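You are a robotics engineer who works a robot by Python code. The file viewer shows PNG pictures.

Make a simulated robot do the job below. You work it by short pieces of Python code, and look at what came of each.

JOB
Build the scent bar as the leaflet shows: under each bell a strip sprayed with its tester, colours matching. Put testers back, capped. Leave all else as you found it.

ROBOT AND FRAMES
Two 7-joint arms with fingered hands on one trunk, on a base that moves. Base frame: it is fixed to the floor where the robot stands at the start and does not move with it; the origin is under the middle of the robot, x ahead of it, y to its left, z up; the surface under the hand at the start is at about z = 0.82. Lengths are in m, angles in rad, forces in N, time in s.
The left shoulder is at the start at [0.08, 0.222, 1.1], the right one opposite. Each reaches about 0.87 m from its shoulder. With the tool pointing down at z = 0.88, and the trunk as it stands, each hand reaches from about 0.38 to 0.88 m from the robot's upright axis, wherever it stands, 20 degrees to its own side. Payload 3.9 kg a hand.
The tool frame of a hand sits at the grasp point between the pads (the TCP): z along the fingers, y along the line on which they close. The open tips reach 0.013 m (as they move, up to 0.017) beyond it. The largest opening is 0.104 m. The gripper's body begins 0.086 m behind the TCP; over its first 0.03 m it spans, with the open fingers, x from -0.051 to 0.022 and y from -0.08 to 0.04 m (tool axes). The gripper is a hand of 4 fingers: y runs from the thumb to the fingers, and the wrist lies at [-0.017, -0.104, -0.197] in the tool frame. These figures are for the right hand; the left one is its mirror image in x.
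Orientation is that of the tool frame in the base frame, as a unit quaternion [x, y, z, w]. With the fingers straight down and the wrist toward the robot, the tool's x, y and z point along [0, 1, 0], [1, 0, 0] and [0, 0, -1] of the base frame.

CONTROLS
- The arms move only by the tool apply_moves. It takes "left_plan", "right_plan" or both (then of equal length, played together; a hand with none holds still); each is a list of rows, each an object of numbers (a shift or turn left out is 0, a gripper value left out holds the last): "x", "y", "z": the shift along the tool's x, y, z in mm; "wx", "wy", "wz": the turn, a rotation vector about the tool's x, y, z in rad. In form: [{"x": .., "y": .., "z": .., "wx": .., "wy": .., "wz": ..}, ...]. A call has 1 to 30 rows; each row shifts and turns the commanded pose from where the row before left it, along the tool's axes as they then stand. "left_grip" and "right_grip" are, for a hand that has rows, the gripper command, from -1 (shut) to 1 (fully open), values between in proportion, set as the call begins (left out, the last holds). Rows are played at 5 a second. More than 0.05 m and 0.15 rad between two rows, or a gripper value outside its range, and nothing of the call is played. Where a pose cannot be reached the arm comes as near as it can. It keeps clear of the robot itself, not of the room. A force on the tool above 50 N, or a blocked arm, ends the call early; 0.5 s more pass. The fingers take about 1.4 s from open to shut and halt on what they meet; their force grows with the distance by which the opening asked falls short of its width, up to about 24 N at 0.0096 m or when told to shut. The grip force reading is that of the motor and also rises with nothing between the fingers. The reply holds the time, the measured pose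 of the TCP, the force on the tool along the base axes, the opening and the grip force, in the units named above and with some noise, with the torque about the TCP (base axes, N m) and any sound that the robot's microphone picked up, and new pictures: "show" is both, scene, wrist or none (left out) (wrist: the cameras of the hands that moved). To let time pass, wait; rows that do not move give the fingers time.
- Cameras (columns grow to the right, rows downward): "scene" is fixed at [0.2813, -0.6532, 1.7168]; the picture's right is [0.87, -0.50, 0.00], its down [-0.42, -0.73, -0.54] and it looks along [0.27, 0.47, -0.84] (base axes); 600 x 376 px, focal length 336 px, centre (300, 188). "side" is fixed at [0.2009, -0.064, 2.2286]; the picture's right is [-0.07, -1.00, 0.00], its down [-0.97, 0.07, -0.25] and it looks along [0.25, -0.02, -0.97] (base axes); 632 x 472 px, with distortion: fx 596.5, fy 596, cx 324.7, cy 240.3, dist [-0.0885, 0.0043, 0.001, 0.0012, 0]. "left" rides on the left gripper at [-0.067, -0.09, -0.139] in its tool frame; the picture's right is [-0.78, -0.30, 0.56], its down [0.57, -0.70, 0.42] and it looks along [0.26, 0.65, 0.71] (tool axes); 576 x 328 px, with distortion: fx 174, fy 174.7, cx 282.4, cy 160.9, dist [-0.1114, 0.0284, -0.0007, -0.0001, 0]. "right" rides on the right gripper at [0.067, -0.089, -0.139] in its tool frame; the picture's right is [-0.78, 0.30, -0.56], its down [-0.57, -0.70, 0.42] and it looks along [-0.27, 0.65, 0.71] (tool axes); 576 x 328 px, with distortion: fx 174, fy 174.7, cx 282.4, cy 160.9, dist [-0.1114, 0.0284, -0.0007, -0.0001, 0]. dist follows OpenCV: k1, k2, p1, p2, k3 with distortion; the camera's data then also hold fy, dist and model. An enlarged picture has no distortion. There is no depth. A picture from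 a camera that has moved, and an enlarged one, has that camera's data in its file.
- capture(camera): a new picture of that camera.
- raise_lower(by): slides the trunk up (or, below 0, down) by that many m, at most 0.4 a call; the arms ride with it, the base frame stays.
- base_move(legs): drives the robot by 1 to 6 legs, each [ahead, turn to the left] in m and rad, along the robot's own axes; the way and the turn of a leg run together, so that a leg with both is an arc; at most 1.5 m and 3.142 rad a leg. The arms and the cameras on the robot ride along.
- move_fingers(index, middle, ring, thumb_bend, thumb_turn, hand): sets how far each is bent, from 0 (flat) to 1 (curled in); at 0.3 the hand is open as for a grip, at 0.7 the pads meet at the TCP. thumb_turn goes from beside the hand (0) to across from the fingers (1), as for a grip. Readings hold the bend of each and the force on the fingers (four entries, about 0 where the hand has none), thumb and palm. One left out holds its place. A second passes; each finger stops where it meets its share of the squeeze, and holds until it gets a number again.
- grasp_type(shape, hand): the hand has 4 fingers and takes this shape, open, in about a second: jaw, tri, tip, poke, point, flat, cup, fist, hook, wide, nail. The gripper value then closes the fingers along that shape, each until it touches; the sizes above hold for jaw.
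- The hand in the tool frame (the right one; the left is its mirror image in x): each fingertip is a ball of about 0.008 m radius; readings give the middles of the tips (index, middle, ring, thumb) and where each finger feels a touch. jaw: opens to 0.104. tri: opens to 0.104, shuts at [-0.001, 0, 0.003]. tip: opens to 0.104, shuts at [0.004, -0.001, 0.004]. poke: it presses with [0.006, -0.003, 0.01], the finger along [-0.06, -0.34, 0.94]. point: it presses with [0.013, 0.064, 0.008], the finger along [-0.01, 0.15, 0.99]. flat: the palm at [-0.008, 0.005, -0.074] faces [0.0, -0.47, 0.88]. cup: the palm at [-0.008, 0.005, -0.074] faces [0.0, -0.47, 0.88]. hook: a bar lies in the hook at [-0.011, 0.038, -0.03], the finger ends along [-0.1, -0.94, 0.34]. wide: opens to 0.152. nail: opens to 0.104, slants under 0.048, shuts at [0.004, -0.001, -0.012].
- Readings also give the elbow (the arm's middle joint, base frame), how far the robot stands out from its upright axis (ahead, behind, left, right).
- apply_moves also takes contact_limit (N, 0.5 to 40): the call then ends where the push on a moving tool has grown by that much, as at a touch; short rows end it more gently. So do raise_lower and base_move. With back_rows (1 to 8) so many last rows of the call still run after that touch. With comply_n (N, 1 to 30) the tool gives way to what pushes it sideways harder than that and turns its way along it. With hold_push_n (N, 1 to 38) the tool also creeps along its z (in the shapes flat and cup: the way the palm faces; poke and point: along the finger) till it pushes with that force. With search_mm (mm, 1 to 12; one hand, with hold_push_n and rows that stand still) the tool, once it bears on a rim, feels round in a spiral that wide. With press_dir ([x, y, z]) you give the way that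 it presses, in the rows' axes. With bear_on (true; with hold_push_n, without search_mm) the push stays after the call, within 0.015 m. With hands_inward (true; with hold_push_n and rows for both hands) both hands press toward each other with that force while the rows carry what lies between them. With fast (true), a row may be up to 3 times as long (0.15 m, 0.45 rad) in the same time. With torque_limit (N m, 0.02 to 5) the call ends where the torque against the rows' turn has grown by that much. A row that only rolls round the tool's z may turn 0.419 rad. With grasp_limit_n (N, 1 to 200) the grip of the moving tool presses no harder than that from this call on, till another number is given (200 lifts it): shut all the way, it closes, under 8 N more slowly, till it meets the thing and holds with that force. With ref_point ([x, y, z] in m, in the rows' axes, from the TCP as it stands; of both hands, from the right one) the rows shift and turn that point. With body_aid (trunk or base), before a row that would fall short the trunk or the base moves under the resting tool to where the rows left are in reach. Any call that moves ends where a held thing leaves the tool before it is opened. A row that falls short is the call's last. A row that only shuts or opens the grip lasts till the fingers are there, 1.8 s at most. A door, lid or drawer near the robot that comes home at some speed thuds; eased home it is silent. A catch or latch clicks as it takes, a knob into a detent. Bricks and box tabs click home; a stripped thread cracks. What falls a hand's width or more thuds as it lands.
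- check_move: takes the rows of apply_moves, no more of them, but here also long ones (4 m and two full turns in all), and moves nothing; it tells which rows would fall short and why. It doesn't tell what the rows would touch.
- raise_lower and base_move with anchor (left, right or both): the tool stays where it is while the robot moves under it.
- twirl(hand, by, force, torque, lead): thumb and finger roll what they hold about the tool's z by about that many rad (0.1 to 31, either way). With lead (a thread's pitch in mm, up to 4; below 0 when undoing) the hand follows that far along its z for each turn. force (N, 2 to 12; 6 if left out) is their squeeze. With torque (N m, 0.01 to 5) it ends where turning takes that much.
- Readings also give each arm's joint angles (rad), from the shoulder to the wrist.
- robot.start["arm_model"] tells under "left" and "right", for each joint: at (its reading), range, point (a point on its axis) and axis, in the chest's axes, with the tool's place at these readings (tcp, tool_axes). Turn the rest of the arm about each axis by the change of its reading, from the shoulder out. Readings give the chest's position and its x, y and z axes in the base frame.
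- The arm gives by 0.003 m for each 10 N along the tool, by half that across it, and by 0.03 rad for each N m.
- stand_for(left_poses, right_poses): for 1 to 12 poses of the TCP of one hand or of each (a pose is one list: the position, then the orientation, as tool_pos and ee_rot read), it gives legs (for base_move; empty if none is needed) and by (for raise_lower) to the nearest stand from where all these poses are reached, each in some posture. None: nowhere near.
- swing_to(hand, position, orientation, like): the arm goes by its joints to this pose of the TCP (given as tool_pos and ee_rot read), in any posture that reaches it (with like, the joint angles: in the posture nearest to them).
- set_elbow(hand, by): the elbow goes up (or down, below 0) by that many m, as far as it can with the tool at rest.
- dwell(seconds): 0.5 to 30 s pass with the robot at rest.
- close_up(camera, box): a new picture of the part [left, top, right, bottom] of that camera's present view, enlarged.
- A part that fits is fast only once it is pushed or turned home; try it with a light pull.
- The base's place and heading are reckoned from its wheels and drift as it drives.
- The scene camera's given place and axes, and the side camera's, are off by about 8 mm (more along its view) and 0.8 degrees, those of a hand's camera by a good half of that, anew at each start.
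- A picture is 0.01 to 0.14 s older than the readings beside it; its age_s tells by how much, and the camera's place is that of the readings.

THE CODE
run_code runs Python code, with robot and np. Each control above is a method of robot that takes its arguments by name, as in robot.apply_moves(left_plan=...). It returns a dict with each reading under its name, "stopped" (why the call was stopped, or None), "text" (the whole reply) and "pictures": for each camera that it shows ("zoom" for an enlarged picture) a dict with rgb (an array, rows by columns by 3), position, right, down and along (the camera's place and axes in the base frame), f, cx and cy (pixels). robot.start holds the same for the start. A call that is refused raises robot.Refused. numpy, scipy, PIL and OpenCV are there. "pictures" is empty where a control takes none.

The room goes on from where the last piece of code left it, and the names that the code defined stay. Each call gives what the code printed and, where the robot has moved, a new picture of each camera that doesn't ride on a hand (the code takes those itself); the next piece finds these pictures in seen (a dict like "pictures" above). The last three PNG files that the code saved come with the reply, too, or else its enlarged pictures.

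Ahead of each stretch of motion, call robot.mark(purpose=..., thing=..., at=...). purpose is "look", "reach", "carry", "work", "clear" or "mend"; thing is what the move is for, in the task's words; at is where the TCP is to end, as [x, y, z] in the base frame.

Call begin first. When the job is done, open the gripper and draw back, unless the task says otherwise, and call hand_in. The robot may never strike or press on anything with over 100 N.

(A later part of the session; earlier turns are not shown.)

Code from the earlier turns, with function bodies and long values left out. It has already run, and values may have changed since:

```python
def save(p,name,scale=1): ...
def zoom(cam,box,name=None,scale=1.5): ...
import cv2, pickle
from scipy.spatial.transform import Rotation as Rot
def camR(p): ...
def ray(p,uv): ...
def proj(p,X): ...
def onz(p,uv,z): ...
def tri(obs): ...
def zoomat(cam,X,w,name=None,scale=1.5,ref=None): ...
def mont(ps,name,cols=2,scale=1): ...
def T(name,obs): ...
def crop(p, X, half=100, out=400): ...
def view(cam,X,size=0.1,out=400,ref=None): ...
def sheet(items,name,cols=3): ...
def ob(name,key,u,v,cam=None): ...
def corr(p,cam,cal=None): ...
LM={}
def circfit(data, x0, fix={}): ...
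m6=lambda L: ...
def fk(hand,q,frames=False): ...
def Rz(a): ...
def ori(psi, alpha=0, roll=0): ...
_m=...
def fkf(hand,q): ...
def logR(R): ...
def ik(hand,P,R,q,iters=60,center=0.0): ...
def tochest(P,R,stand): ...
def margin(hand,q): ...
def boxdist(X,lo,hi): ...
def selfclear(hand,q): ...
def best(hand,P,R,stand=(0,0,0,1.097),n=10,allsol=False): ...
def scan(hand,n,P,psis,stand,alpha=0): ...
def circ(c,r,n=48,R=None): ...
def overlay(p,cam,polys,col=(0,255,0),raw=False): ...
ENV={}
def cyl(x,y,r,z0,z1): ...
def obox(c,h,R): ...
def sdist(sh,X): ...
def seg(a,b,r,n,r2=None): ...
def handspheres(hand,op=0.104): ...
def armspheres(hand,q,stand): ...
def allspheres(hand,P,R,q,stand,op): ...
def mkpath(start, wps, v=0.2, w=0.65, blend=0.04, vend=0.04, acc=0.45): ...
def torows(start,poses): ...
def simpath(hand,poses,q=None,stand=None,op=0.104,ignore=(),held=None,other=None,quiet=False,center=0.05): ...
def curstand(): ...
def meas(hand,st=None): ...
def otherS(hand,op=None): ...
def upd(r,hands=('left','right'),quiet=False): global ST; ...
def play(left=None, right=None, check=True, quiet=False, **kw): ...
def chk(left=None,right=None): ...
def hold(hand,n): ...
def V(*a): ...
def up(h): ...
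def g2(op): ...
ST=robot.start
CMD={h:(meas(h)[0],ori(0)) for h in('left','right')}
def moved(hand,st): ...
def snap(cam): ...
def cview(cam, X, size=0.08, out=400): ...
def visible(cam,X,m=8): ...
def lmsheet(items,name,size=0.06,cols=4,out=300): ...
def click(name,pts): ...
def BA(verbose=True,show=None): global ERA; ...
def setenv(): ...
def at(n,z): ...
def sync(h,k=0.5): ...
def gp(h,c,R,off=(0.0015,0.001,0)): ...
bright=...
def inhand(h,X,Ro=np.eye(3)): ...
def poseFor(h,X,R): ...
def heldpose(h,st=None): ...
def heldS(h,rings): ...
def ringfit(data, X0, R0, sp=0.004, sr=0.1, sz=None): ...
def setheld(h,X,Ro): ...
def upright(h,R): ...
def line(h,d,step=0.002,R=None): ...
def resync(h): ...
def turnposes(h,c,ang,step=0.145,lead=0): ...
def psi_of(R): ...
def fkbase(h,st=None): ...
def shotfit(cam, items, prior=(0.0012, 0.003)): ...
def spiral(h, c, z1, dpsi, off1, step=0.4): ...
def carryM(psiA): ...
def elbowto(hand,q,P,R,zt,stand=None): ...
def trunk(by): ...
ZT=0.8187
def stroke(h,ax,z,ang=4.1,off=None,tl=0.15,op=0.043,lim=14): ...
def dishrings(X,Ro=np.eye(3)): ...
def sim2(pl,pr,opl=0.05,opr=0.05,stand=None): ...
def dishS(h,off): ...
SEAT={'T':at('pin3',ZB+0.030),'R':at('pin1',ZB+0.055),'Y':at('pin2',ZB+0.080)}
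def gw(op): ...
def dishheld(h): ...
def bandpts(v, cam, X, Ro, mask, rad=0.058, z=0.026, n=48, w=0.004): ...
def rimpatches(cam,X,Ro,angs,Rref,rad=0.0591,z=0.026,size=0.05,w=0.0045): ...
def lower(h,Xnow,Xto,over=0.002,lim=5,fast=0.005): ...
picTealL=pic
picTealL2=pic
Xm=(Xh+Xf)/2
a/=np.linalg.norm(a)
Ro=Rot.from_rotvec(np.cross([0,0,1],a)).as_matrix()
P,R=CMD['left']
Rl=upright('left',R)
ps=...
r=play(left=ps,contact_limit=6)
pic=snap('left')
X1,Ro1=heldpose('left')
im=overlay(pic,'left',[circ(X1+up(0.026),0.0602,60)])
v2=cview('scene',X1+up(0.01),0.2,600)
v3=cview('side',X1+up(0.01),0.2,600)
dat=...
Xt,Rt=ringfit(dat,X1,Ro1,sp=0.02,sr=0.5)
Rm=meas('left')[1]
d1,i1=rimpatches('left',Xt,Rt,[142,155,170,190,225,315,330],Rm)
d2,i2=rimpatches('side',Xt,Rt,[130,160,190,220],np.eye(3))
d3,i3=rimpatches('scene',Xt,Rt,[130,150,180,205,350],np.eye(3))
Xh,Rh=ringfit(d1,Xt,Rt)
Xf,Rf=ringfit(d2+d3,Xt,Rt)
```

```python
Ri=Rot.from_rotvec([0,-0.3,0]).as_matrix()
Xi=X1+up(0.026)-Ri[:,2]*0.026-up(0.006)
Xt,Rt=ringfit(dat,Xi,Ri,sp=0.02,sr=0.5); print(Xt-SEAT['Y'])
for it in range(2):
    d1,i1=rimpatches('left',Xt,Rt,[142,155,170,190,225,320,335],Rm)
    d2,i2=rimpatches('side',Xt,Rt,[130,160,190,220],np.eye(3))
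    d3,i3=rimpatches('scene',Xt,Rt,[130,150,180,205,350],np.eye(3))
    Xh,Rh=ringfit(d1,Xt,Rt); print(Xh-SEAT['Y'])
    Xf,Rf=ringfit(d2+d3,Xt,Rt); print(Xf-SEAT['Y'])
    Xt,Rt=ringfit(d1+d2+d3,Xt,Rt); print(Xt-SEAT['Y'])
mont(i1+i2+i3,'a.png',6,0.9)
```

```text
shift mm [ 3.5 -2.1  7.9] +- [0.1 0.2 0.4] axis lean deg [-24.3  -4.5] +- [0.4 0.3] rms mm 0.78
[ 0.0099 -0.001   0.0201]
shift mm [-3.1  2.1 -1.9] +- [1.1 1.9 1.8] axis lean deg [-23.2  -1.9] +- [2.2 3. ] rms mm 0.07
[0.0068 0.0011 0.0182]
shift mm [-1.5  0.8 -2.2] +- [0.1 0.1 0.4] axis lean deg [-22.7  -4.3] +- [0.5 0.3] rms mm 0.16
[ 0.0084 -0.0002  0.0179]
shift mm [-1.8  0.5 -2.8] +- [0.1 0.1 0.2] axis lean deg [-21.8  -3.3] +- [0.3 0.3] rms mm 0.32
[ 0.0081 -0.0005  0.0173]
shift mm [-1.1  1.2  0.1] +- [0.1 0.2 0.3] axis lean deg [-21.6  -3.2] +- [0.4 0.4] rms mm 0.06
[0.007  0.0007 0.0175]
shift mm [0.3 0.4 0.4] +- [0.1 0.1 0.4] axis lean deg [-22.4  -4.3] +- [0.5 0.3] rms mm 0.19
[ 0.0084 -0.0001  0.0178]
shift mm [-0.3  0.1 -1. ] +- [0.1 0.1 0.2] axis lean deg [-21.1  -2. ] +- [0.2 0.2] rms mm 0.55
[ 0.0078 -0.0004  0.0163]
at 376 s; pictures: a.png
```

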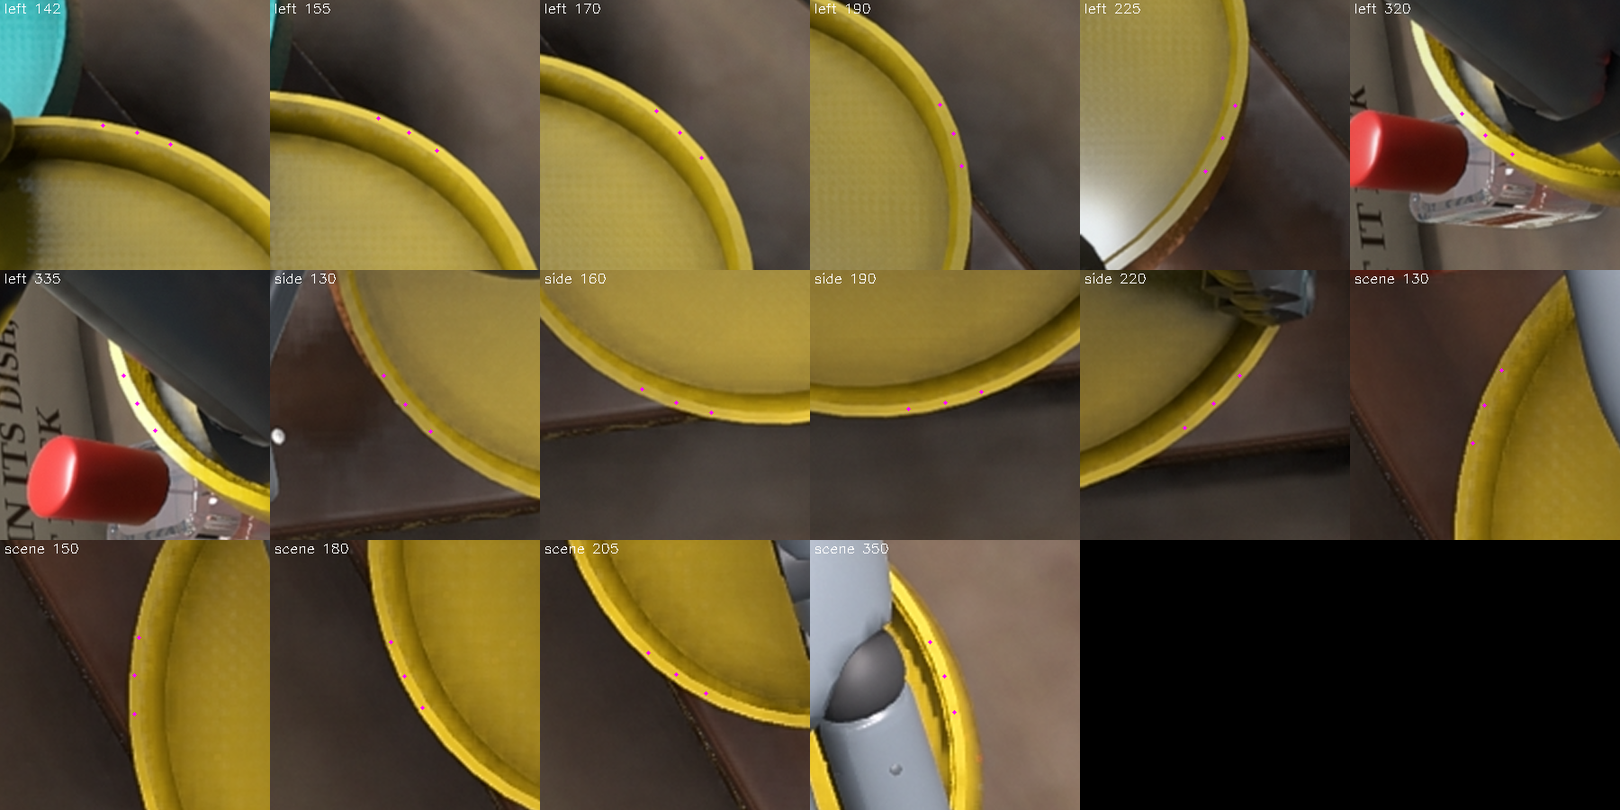

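```python
Xm=(Xh+Xf)/2
a=(Rh[:,2]+Rf[:,2]); a/=np.linalg.norm(a)
w=np.cross([0,0,1],a); Ro=Rot.from_rotvec(w/np.linalg.norm(w)*np.arcsin(np.linalg.norm(w))).as_matrix()
setheld('left',Xm,Ro)
CMD['left']=meas('left')
P,R=CMD['left']
Rl=upright('left',R)
print(np.round(np.degrees(logR(Rl@R.T)),2))
from scipy.spatial.transform import Slerp
def slerpR(Ra,Rb,s): return Rot.from_rotvec(s*logR(Rb@Ra.T)).as_matrix()@Ra
Xe=SEAT['Y']+up(0.016)
ps=[poseFor('left',Xm+(Xe-Xm)*s,slerpR(R,Rl,s)) for s in [0.15,0.4,0.65,0.88,1]]
o=simpath('left',ps+[poseFor('left',SEAT['Y'],Rl)],op=0.12,center=0,ignore=('postL',),held=dishheld('left'),other=otherS('left'))
o=simpath('left',ps+[poseFor('left',SEAT['Y'],Rl)],op=0.145,center=0,other=otherS('left'))
print(chk(left=ps))
```

```text
[-3.82 22.62 -0.  ]
left rows 6 ikerr 0.000 margin 0.67 self 0.122 dq 0.16 elbowz 1.17 [(19, 'dishR', 5, 'hand')] q [ 1.31  0.59 -1.35  1.67  1.81 -0.63  0.01]
left rows 6 ikerr 0.000 margin 0.67 self 0.122 dq 0.16 elbowz 1.17 [(16, 'dishR', 5, 'hand')] q [ 1.31  0.59 -1.35  1.67  1.81 -0.63  0.01]
check: every row is in reach
None
at 376 s; pictures: scene, side
```

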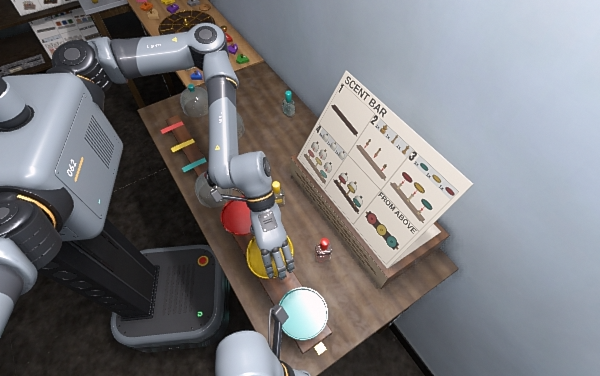

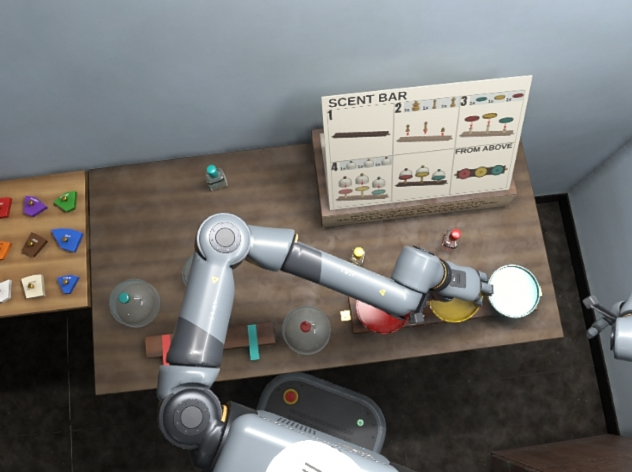

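```python
robot.mark(purpose='mend',thing='yellow dish',at=[float(v) for v in poseFor('left',SEAT['Y'],Rl)[0]])
r=play(left=ps)
print(r['left_touch'],r['left_fingertips'])
snap('left')
Xt,Rt=heldpose('left'); Rm=meas('left')[1]
d1,i1=rimpatches('left',Xt,Rt,[142,155,170,190,225,320,335],Rm)
d2,i2=rimpatches('side',Xt,Rt,[130,160,190,220],np.eye(3))
d3,i3=rimpatches('scene',Xt,Rt,[100,130,150,180,205],np.eye(3))
Xh,Rh=ringfit(d1,Xt,Rt); print(Xh-SEAT['Y'])
Xf,Rf=ringfit(d2+d3,Xt,Rt); print(Xf-SEAT['Y'])
mont(i1+i2+i3,'a.png',6,0.9)
```

```text
t 377.8 stopped: None {'left_touch': [[-0.0103, 0.0548, 0.0099], [0.0116, 0.0614, 0.0023], [0.0333, 0.0551, 0.0006], [0.0012, -0.0588, -0.0024]], "left joints allow a turn about the tool's z of": [1.396, -2.793]}
  left [ 0.3767 -0.3472  0.9588] dcmd [ 1.3 -0.2  0.6] [ 0.2 -0.1  0. ] F [0.1, 0.5, -1.7] T [0.02, 0.01, -0.03] op 0.1058 gf 15.9 ff [3.8, 14.4, 7.3, 0.1, 18.4, 0.0] 
     q [1.323, 0.599, -1.321, 1.695, 1.801, -0.661, 0.038] elbow [0.4498, 0.1227, 1.1748] chestz 1.2055
[[-0.0103, 0.0548, 0.0099], [0.0116, 0.0614, 0.0023], [0.0333, 0.0551, 0.0006], [0.0012, -0.0588, -0.0024]] [[-0.0125, 0.0525, 0.0047], [0.0107, 0.0658, 0.0028], [0.0349, 0.0599, 0.0008], [-0.0006, -0.0633, -0.0008]]
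shift mm [-0.6  2.1 -0.4] +- [0.1 0.3 0.2] axis lean deg [ 4.4 -0.3] +- [0.4 0.4] rms mm 0.29
[0.0008 0.0019 0.0161]
shift mm [ 0.3 -0.5 -3.5] +- [0.6 0.4 1.1] axis lean deg [ 2.7 -0.9] +- [0.7 1.3] rms mm 0.18
[ 0.0017 -0.0007  0.0131]
at 378 s; pictures: scene, side, a.png
```

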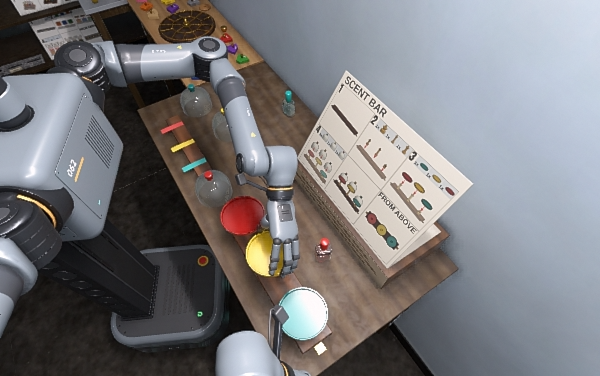

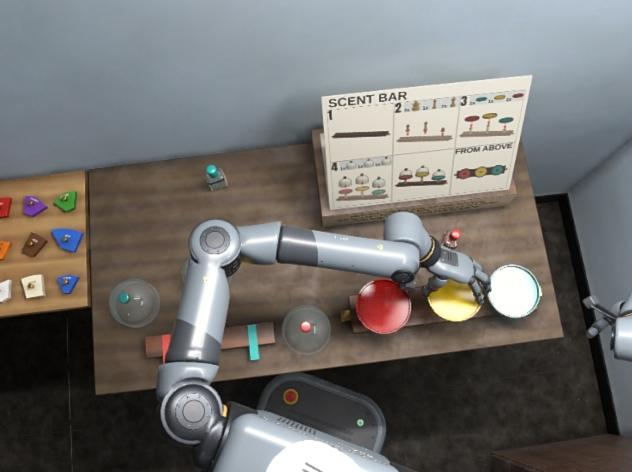

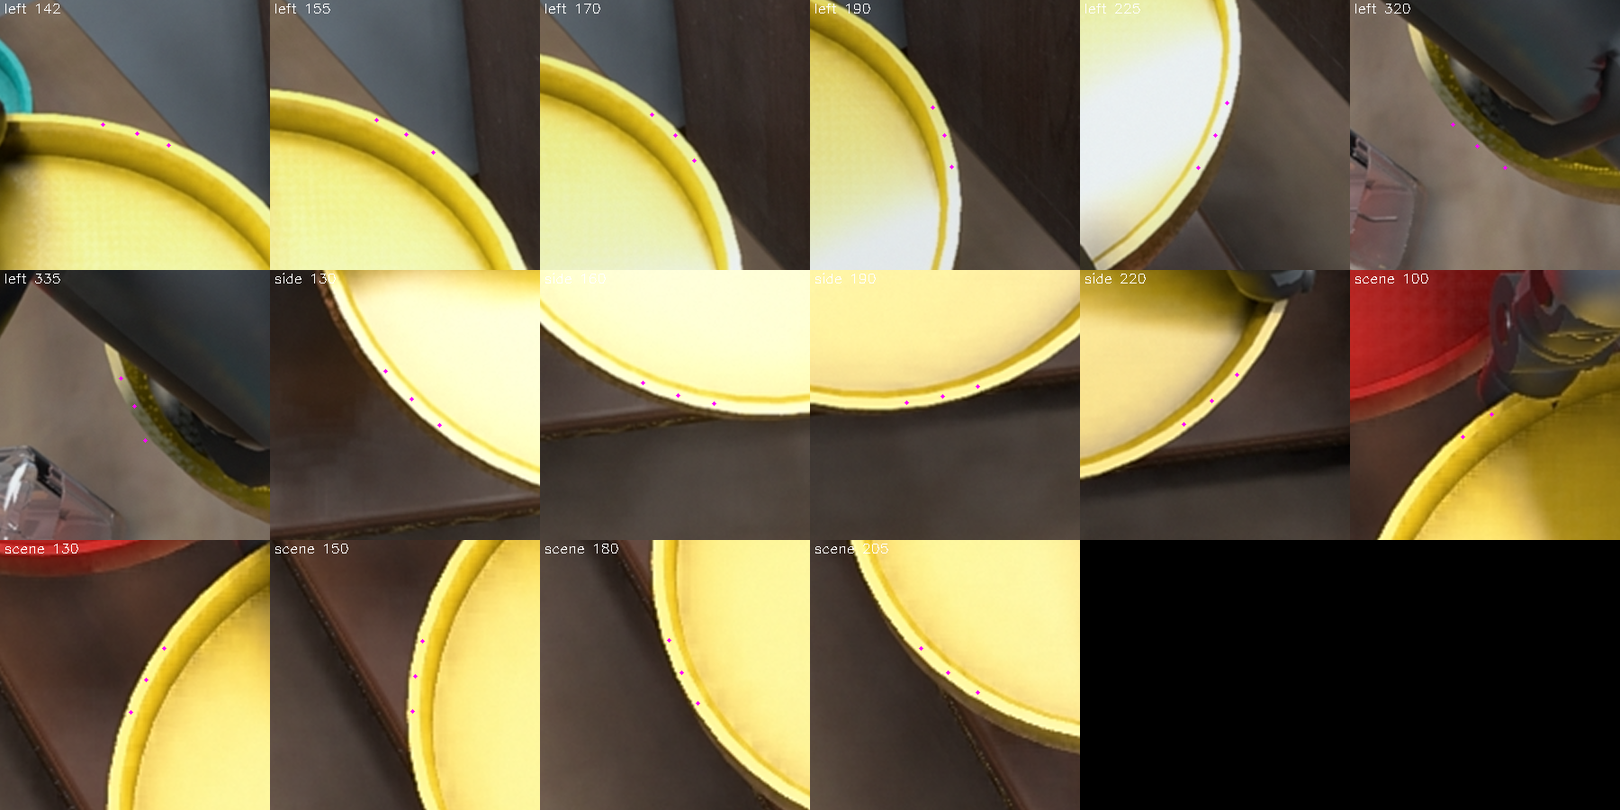

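```python
print('held',Xt-SEAT['Y'],Rt[:,2])
d4,i4=rimpatches('scene',Xt,Rt,[230,0,330],np.eye(3))
d5,i5=rimpatches('side',Xt,Rt,[100,60,30,330],np.eye(3))
mont(i4+i5,'a.png',7,0.8)
Xh,Rh=ringfit(d1[:5],Xt,Rt,sp=0.0015,sr=0.02); print(Xh-SEAT['Y'])
Xf,Rf=ringfit(d2+d3,Xt,Rt,sp=0.0015,sr=0.02); print(Xf-SEAT['Y'])
Xq,Rq=ringfit(d1[:5]+d2+d3,Xt,Rt,sp=0.0015,sr=0.02); print(Xq-SEAT['Y'])
```

```text
held [ 0.0014 -0.0002  0.0166] [-0.0023 -0.0034  1.    ]
shift mm [ 0.3 -0.1  0.4] +- [0.5 0.9 1.1] axis lean deg [0.1 0.6] +- [0.5 0.9] rms mm 0.04
[ 0.0017 -0.0003  0.017 ]
shift mm [ 1.1 -0.9 -1.9] +- [0.4 0.2 0.7] axis lean deg [ 1.  -0.2] +- [0.5 0.7] rms mm 0.20
[ 0.0025 -0.0011  0.0146]
shift mm [-0.4 -1.4 -2.2] +- [0.3 0.1 0.5] axis lean deg [3.3 1.8] +- [0.3 0.6] rms mm 0.57
[ 0.001  -0.0016  0.0143]
at 378 s; pictures: a.png
```

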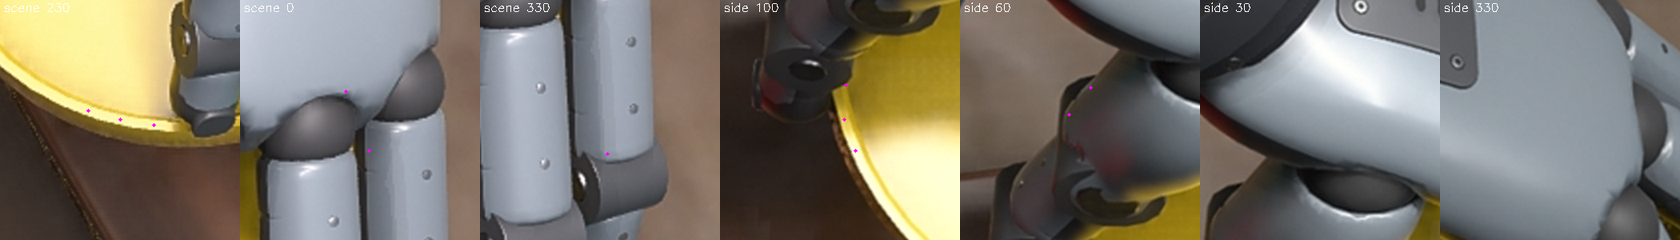

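```python
Xm=(Xh+Xf)/2
a=(Rh[:,2]+Rf[:,2]); a/=np.linalg.norm(a)
setheld('left',Xm,Rot.from_rotvec(np.cross([0,0,1],a)).as_matrix())
sync('left',0.8)
Rl=upright('left',CMD['left'][1])
ps=[poseFor('left',SEAT['Y']+V(0,0,z),Rl) for z in [0.0145,0.0125,0.010,0.008,0.006,0.004,0.002,0.0,-0.002,-0.004]]
r=play(left=ps,contact_limit=4.5)
print(heldpose('left')[0]-SEAT['Y'], heldpose('left')[1][:,2])
print(r['left_touch'])
```

```text
t 380.3 stopped: stopped in row 10 (left hand): the force on the tool changed by as much as was asked; the commanded pose now lies on the row's line, as far along as the tool got {'left_touch': [[-0.0101, 0.0548, 0.0099], [0.0102, 0.0601, 0.0027], [0.0325, 0.0552, 0.0], [0.0022, -0.0575, -0.0018]], "left joints allow a turn about the tool's z of": [1.222, -2.793], 'stopped in row 10 (left hand)': "the force on the tool changed by as much as was asked; the commanded pose now lies on the row's line, as far along as the tool got"}
  left [ 0.373  -0.3466  0.9442] dcmd [-1.4  0.   5.2] [-0.  -0.2 -0.1] F [-0.3, 0.2, -0.7] T [0.02, 0.05, -0.01] op 0.1069 gf 16.2 ff [3.9, 13.9, 7.2, 0.0, 19.6, 0.0] 
     q [1.316, 0.586, -1.356, 1.691, 1.775, -0.632, 0.044] elbow [0.4521, 0.1211, 1.1725] chestz 1.2053
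[-0.0013 -0.      0.0013] [-0.0033  0.0004  1.    ]
[[-0.0101, 0.0548, 0.0099], [0.0102, 0.0601, 0.0027], [0.0325, 0.0552, 0.0], [0.0022, -0.0575, -0.0018]]
at 380 s; pictures: scene, side
```

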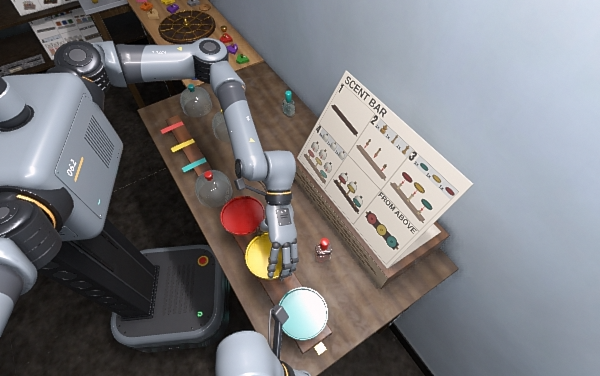

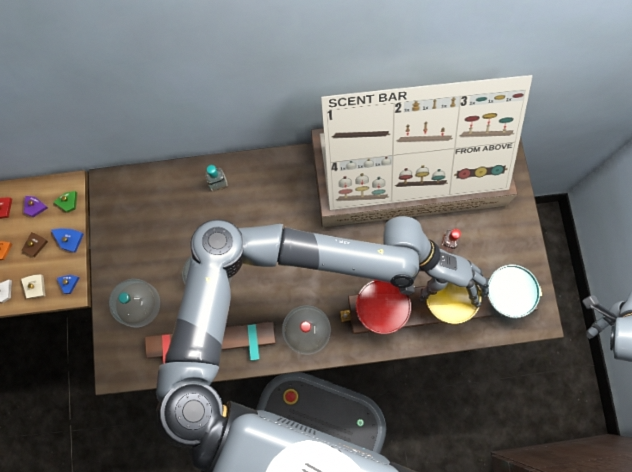

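```python
robot.mark(purpose='clear',thing='yellow dish',at=[float(v) for v in CMD['left'][0]+up(0.05)])
CMD['left']=(V(*CMD['left'][0][:2],meas('left')[0][2]),CMD['left'][1])
r=robot.move_fingers(index=0.18,hand='left'); upd(r,('left',))
print(r['left_fingertips'],r.get('left_touch'))
r=play(left=hold('left',1),left_grip=gw(0.143))
print(r['left_fingertips'],r.get('left_touch'))
```

```text
t 381.9 stopped: None {'left_mean force': [0.25, 0.32, -1.02], 'left_touch': [None, [0.0113, 0.0598, 0.0031], [0.0325, 0.0553, 0.0004], [0.0007, -0.0583, -0.0031]], 'right_mean force': [0.01, 0.06, 0.02]}
  left [ 0.3731 -0.3465  0.944 ] dcmd [-1.3  0.1 -0.2] [-0.  -0.3  0. ] F [0.9, 0.2, -0.5] T [0.0, -0.03, 0.01] op 0.1145 gf 14.8 ff [0.0, 8.5, 7.1, 0.0, 14.9, 0.0] 
     q [1.318, 0.588, -1.358, 1.693, 1.77, -0.63, 0.045] elbow [0.4503, 0.1201, 1.1754] chestz 1.2053
[[-0.013, 0.065, -0.0005], [0.0109, 0.0651, 0.0033], [0.0346, 0.0596, 0.0005], [-0.002, -0.0644, -0.0009]] [None, [0.0113, 0.0598, 0.0031], [0.0325, 0.0553, 0.0004], [0.0007, -0.0583, -0.0031]]
t 383.4 stopped: None {'left_mean force': [0.33, -0.19, 0.02], 'right_mean force': [0.04, -0.17, -0.03], "left joints allow a turn about the tool's z of": [1.222, -2.793]}
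  left [ 0.3726 -0.3461  0.9451] dcmd [-1.8  0.5  0.9] [-0.  -0.2 -0.1] F [-0.9, 0.1, -0.6] T [-0.01, 0.02, 0.0] op 0.1437 gf 0.2 ff [0.0, 0.1, 0.1, 0.1, 0.0, 0.0] 
     q [1.316, 0.586, -1.358, 1.691, 1.77, -0.63, 0.045] elbow [0.4528, 0.1184, 1.1772] chestz 1.2053
[[-0.0147, 0.0782, -0.0117], [0.0107, 0.0797, -0.0089], [0.0374, 0.0795, -0.0114], [0.0005, -0.08, -0.0115]] None
at 383 s; pictures: scene, side
```

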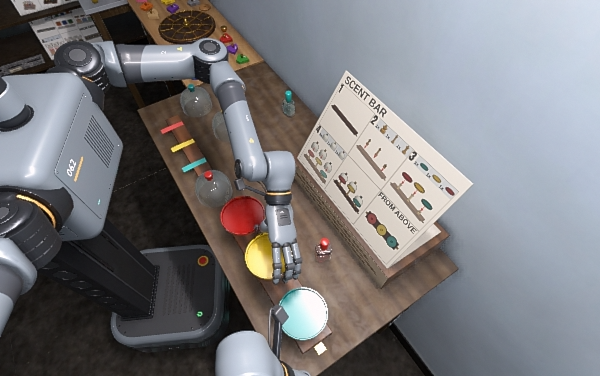

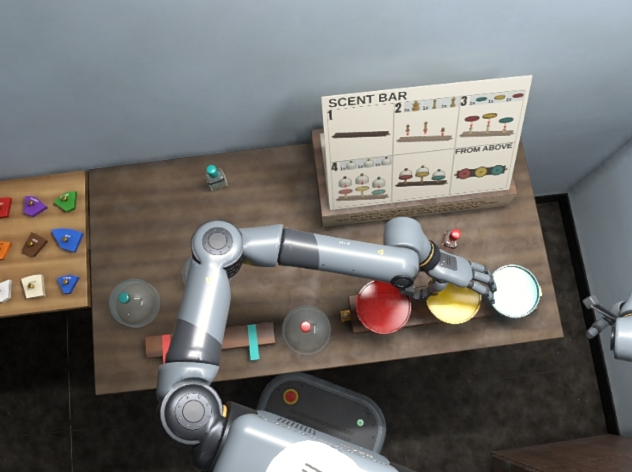

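```python
ENV['dishY']=('cyl',SEAT['Y'][:2].copy(),0.0602,SEAT['Y'][2]+0.001,SEAT['Y'][2]+0.026)
for k in LM:
    if k[0]=='s' or k.startswith('cap') or k.startswith('bot') or k.startswith('knob'): print(k,np.round(LM[k],4))
for k in ['botT','botY','botR','capT','rail','wall','table']: print(k,ENV[k])
snap('scene');snap('side')
XT=V(*LM['capT'][:2],ZT+0.05)
vs=cview('scene',XT,0.13,600); vd=cview('side',XT,0.13,600)
mont([bright(vs['rgb']) if 0 else vs['rgb'],vd['rgb']],'a.png',2,1)
a1=picTealL['rgb'][250:328,130:270]; a2=picTealL2['rgb'][250:328,130:270]
mont([cv2.resize(a1,None,fx=6,fy=6,interpolation=cv2.INTER_CUBIC),cv2.resize(a2,None,fx=6,fy=6,interpolation=cv2.INTER_CUBIC)],'b.png',2,1)
```

```text
capR [ 0.5235 -0.3752  0.9184]
capT [0.7091 0.1777 0.9182]
capY [ 0.4932 -0.152   0.9182]
knobR [ 0.3332 -0.0251  0.9214]
knobT [0.417  0.375  0.9214]
knobY [0.4765 0.2038 0.9214]
sRa [0.3382 0.3104 0.8382]
sRb [0.3393 0.2926 0.8383]
sRc [0.2583 0.3061 0.837 ]
sRd [0.2595 0.2862 0.8371]
sTa [0.3514 0.1105 0.8383]
sTb [0.3526 0.0925 0.8383]
sTc [0.2716 0.1063 0.8368]
sTd [0.2728 0.0866 0.8365]
sYa [0.3448 0.2104 0.8383]
sYb [0.3459 0.1928 0.8383]
sYc [0.2649 0.2059 0.8366]
sYd [0.266  0.1864 0.8364]
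screwL [ 0.3639 -0.1161  0.8231]
screwR [ 0.3944 -0.5796  0.823 ]
botT ('cyl', array([0.709 , 0.1775]), 0.025, 0.8187, 0.8816999999999999)
botY ('cyl', array([ 0.4932, -0.1521]), 0.025, 0.8187, 0.8816999999999999)
botR ('cyl', array([ 0.5235, -0.3751]), 0.025, 0.8187, 0.8816999999999999)
capT ('cyl', array([0.709 , 0.1775]), 0.0105, 0.8187, np.float64(0.9182801244702892))
rail ('box', array([0.326 , 0.203 , 0.8297]), array([0.025, 0.149, 0.011]), array([[ 0.9979, -0.0649,  0.    ],
       [ 0.0649,  0.9979,  0.    ],
       [ 0.    ,  0.    ,  1.    ]]))
wall ('box', array([ 0.915, -0.05 ,  1.2  ]), array([0.1, 1.5, 1.2]), array([[ 0.9979, -0.0649,  0.    ],
       [ 0.0649,  0.9979,  0.    ],
       [ 0.    ,  0.    ,  1.    ]]))
table ('box', array([ 0.528 , -0.058 ,  0.7887]), array([0.277, 0.556, 0.03 ]), array([[ 0.9979, -0.0649,  0.    ],
       [ 0.0649,  0.9979,  0.    ],
       [ 0.    ,  0.    ,  1.    ]]))
at 383 s; pictures: a.png, b.png
```

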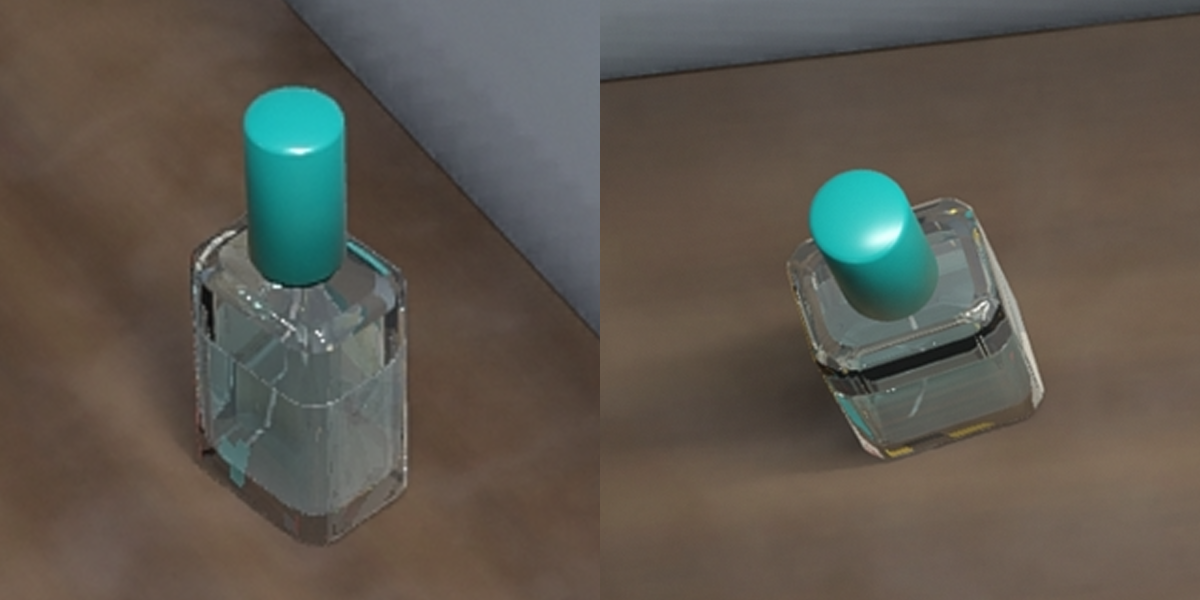

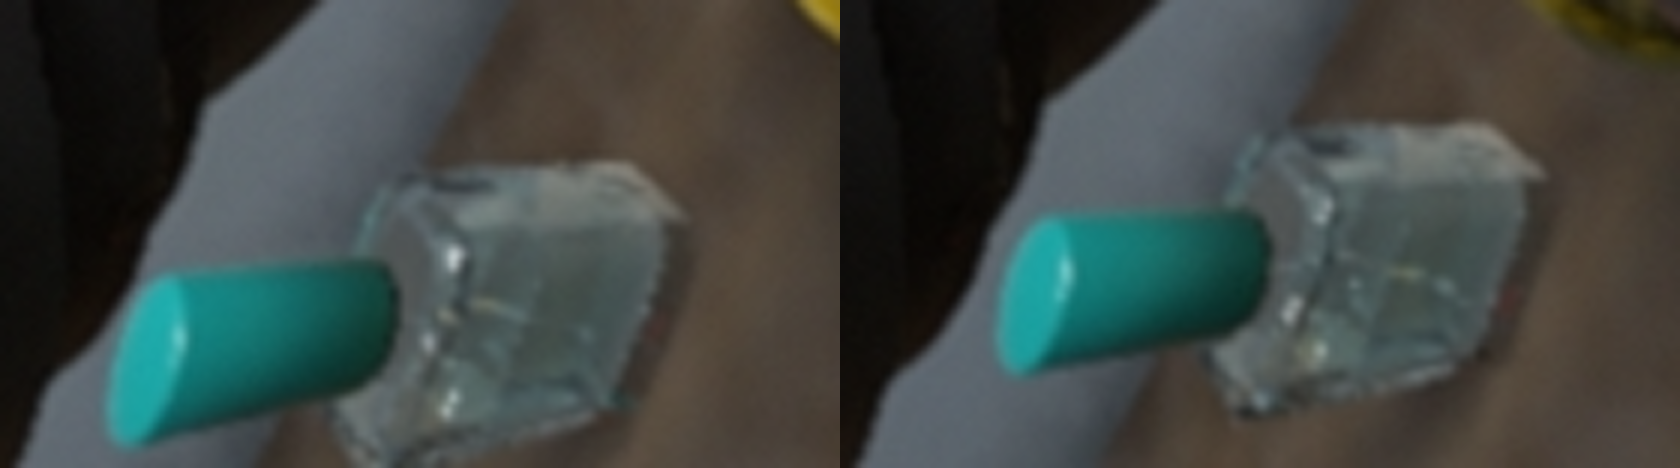

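```python
def botpolys(X,th,a=0.0155,b=0.0205,H=0.058,c=0.004):
    Rz=Rot.from_rotvec([0,0,np.radians(th)]).as_matrix()
    o=np.array([(a,b-c),(a-c,b),(-a+c,b),(-a,b-c),(-a,-b+c),(-a+c,-b),(a-c,-b),(a,-b+c),(a,b-c)])
    out=[np.array([X+Rz@V(p[0],p[1],z) for p in o]) for z in (0,H)]
    out+=[circ(X+up(0.0995),0.0105,30)]
    out+=[np.array([X+up(0.0995),X+up(0.0995)+Rz@V(0.03,0,0)])]
    return out
BOT={k:V(*LM['cap'+k][:2],ZT) for k in 'TYR'}
p1=onz(corr(vd,'side'),(285,460),ZT) ; p2=onz(corr(vd,'side'),(435,416),ZT)
print(p1,p2,np.degrees(np.arctan2(*(p1-p2)[[1,0]])))
TH={'T':14}
mont([overlay(vs,'scene',botpolys(BOT['T'],TH['T'])),overlay(vd,'side',botpolys(BOT['T'],TH['T']))],'a.png',2,1)
ims=[]
VW={}
for k in 'YR':
    for cam in ('scene','side'):
        VW[k,cam]=cview(cam,BOT[k]+up(0.05),0.13,500); ims.append(VW[k,cam]['rgb'])
mont(ims,'b.png',4,1)
```

```text
[0.6901 0.1904 0.8187] [0.6986 0.1568 0.8187] 104.21917561292427
at 383 s; pictures: a.png, b.png
```

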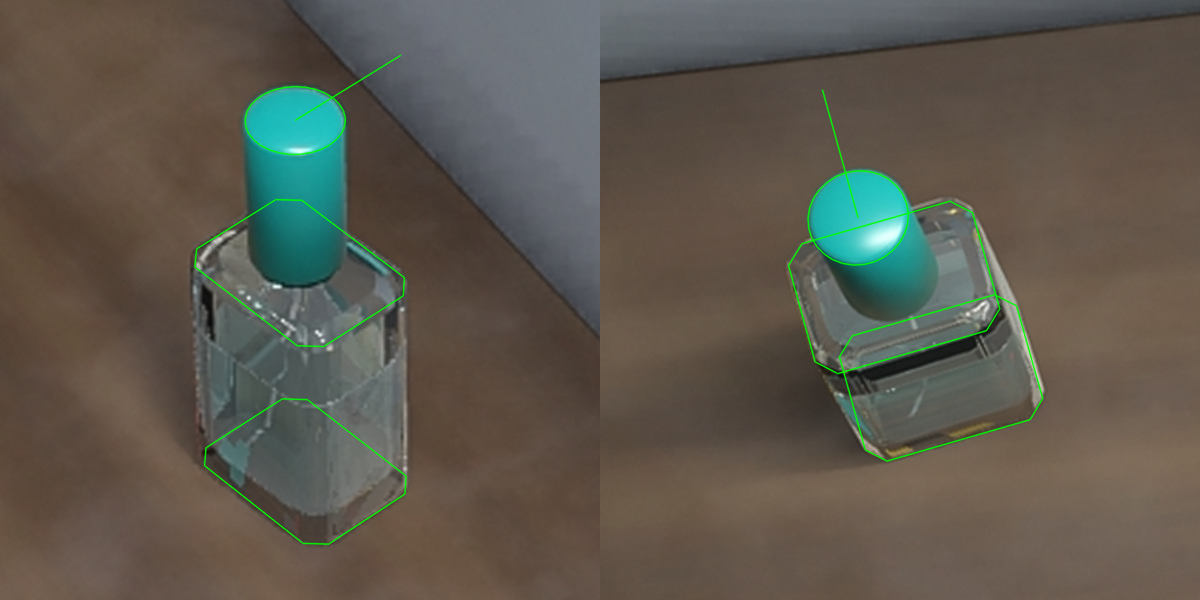

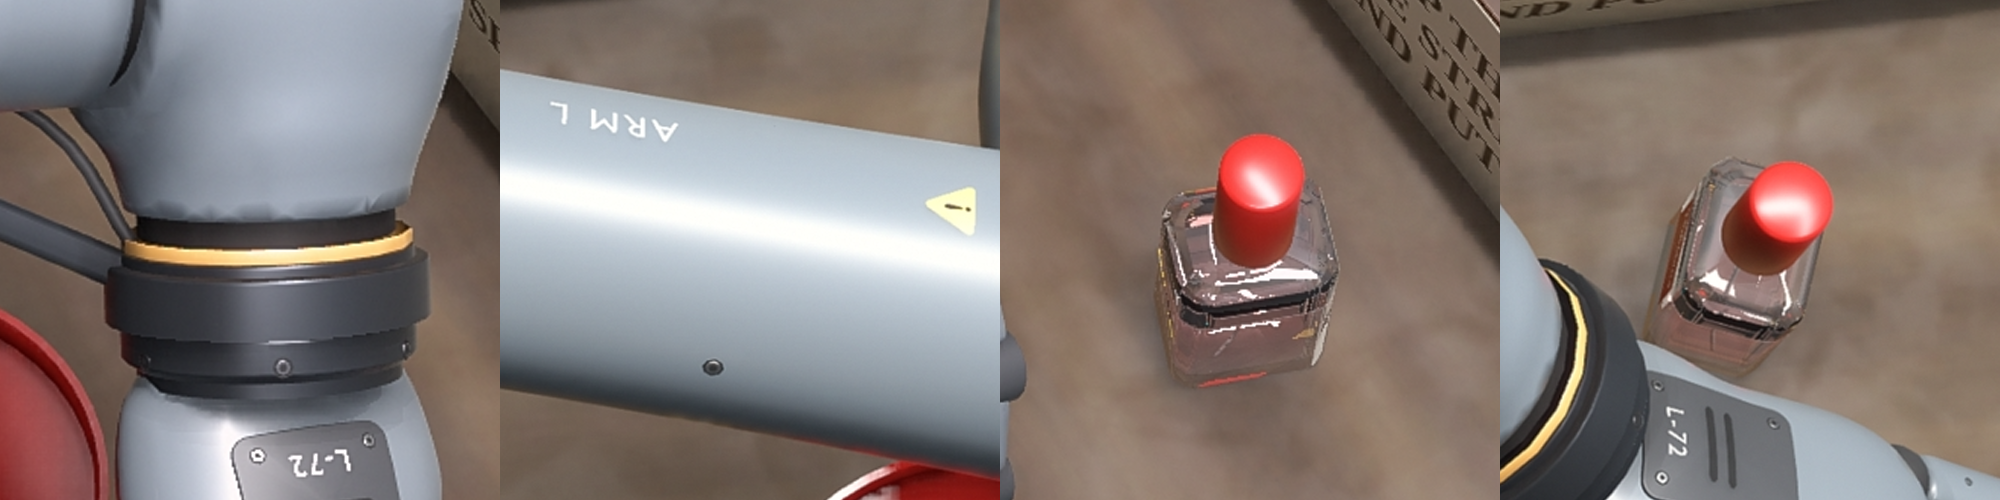

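```python
def Rside(h,rho,hand='left'):
    h=np.radians(h); rho=np.radians(rho)
    z=V(np.cos(h)*np.sin(rho),np.sin(h)*np.sin(rho),-np.cos(rho)); s=1 if hand=='left' else -1
    y=s*V(-np.sin(h),np.cos(h),0); return np.column_stack([np.cross(y,z),y,z])
print(curstand())
st0=curstand(); stH=tuple(list(st0[:3])+[1.30])
dz=1.30-st0[3]
qL=np.array(ST['left_joint angles']); qR=np.array(ST['right_joint angles'])
PL,RL=CMD['left']; PL=PL+up(dz)
print(_m['left']['rng'].T)
W=V(0.56,0.0,ZT)
for rho in [40,50,60]:
  Rg=Rside(-76,rho); Pg=BOT['T']+up(0.043)
  wps=[(V(0.50,-0.10,1.04),Rside(-150,10)),(V(0.62,0.16,1.0),Rside(-95,35)),(Pg-Rg[:,2]*0.06,Rg),(Pg,Rg)]
  ps=mkpath((PL,RL),wps)
  print('rho',rho)
  o=simpath('left',ps,q=qL,stand=stH,op=0.07,ignore=('botT',),center=0)
  qg=o[0][-1]
  for h2 in [-60,-45,-25,0]:
    R2=Rside(h2,rho); P2=W+up(0.043)
    ps2=mkpath((Pg,Rg),[(Pg+up(0.025),Rg),(P2+up(0.025),R2),(P2,R2)])
    print('   h2',h2,end=' '); o2=simpath('left',ps2,q=qg,stand=stH,op=0.04,ignore=('botT','capT'),center=0)
```

```text
(0.0005, -0.0009, np.float64(-0.4069137892540681), 1.2053)
[[-1.1519 -0.4014 -2.5656  0.0349 -2.8623 -2.0071 -3.002 ]
 [ 2.9671  2.5656  2.5656  2.5133  2.8623  2.0071  3.002 ]]
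rho 40
left rows 22 ikerr 0.000 margin 0.20 self 0.128 dq 0.53 elbowz 1.16 [(11, 'table', 21, 'hand'), (16, 'capT', 17, 'hand'), (32, 'wall', 21, 'hand'), (33, 'bellY', 21, 'arm')] q [ 0.04  1.13 -0.62  1.44  0.28 -0.12  1.86]
   h2 -60 left rows 9 ikerr 0.102 margin 0.03 self 0.165 dq 1.62 elbowz 1.22 [(12, 'table', 8, 'hand')] q [ 2.94  2.54  2.34  1.98 -0.57 -0.68  2.83]
   h2 -45 left rows 9 ikerr 0.106 margin 0.03 self 0.120 dq 1.62 elbowz 1.22 [(12, 'table', 8, 'hand')] q [ 2.94  2.54  2.54  2.17  2.83  0.92 -0.44]
   h2 -25 left rows 10 ikerr 0.143 margin 0.03 self 0.109 dq 1.62 elbowz 1.22 [(12, 'table', 9, 'hand')] q [ 2.94  2.54  2.52  2.22  2.83  1.12 -0.26]
   h2 0 left rows 14 ikerr 0.193 margin 0.03 self 0.153 dq 1.62 elbowz 1.22 [(12, 'table', 13, 'hand')] q [ 2.94  2.54  2.43  2.24 -0.01 -1.31  2.97]
rho 50
left rows 22 ikerr 0.000 margin 0.20 self 0.128 dq 0.57 elbowz 1.14 [(8, 'table', 21, 'hand'), (16, 'capT', 17, 'hand'), (17, 'bellY', 21, 'arm'), (33, 'wall', 21, 'hand')] q [ 0.    1.04 -0.56  1.36  0.34  0.07  1.82]
   h2 -60 left rows 9 ikerr 0.086 margin 0.03 self 0.145 dq 1.52 elbowz 1.22 [(9, 'table', 8, 'hand'), (22, 'knobY', 3, 'hand'), (29, 'bellY', 4, 'hand')] q [ 2.94  2.54  2.54  2.11  2.69  0.68 -0.38]
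   h2 -45 left rows 9 ikerr 0.099 margin 0.03 self 0.127 dq 1.52 elbowz 1.22 [(9, 'table', 8, 'hand'), (21, 'knobY', 3, 'hand'), (28, 'bellY', 4, 'hand'), (31, 'bellR', 8, 'hand')] q [ 2.94  2.54  2.54  2.16  2.77  0.87 -0.32]
   h2 -25 left rows 10 ikerr 0.136 margin 0.03 self 0.110 dq 1.52 elbowz 1.22 [(9, 'table', 9, 'hand'), (14, 'knobR', 9, 'hand'), (17, 'bellR', 9, 'hand'), (22, 'knobY', 3, 'hand'), (28, 'bellY', 4, 'hand')] q [ 2.94  2.54  2.54  2.22  2.83  1.09 -0.19]
   h2 0 left rows 14 ikerr 0.192 margin 0.03 self 0.093 dq 1.52 elbowz 1.22 [(9, 'table', 13, 'hand'), (22, 'dishR', 13, 'hand'), (24, 'knobY', 4, 'hand'), (29, 'bellY', 5, 'hand'), (32, 'bellR', 13, 'hand')] q [2.94 2.54 2.5  2.26 2.83 1.33 0.03]
rho 60
left rows 23 ikerr 0.000 margin 0.20 self 0.128 dq 0.49 elbowz 1.13 [(5, 'table', 22, 'hand'), (7, 'bellY', 22, 'arm'), (15, 'capT', 18, 'hand'), (24, 'bellT', 22, 'arm'), (29, 'knobT', 20, 'arm'), (34, 'wall', 22, 'hand')] q [ 0.01  0.98 -0.56  1.24  0.4   0.27  1.82]
   h2 -60 left rows 9 ikerr 0.080 margin 0.03 self 0.157 dq 1.46 elbowz 1.22 [(-4, 'knobY', 4, 'hand'), (6, 'table', 8, 'hand'), (7, 'bellY', 4, 'hand')] q [ 2.94  2.54  2.53  2.09  2.56  0.63 -0.19]
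   h2 -45 left rows 9 ikerr 0.100 margin 0.03 self 0.135 dq 1.46 elbowz 1.22 [(-7, 'knobY', 3, 'hand'), (6, 'table', 8, 'hand'), (7, 'bellY', 4, 'hand'), (11, 'bellR', 8, 'hand'), (29, 'knobR', 8, 'hand')] q [ 2.94  2.54  2.52  2.15  2.64  0.84 -0.16]
   h2 -25 left rows 10 ikerr 0.137 margin 0.03 self 0.115 dq 1.46 elbowz 1.22 [(-20, 'knobR', 9, 'hand'), (-7, 'knobY', 3, 'hand'), (-6, 'bellR', 9, 'hand'), (6, 'bellY', 4, 'hand'), (6, 'table', 9, 'hand'), (33, 'bellT', 1, 'arm'), (34, 'knobT', 1, 'arm')] q [ 2.94  2.54  2.52  2.21  2.76  1.08 -0.09]
   h2 0 left rows 14 ikerr 0.192 margin 0.03 self 0.098 dq 1.46 elbowz 1.22 [(-6, 'knobY', 4, 'hand'), (-4, 'dishR', 13, 'hand'), (6, 'table', 13, 'hand'), (7, 'bellY', 5, 'hand'), (9, 'bellR', 13, 'hand'), (18, 'knobR', 9, 'hand'), (27, 'bellT', 2, 'arm'), (33, 'postM', 13, 'hand'), (34, 'knobT', 1, 'arm')] q [2.94 2.54 2.54 2.26 2.83 1.32 0.06]
at 383 s; pictures: none, as the robot has not moved
```

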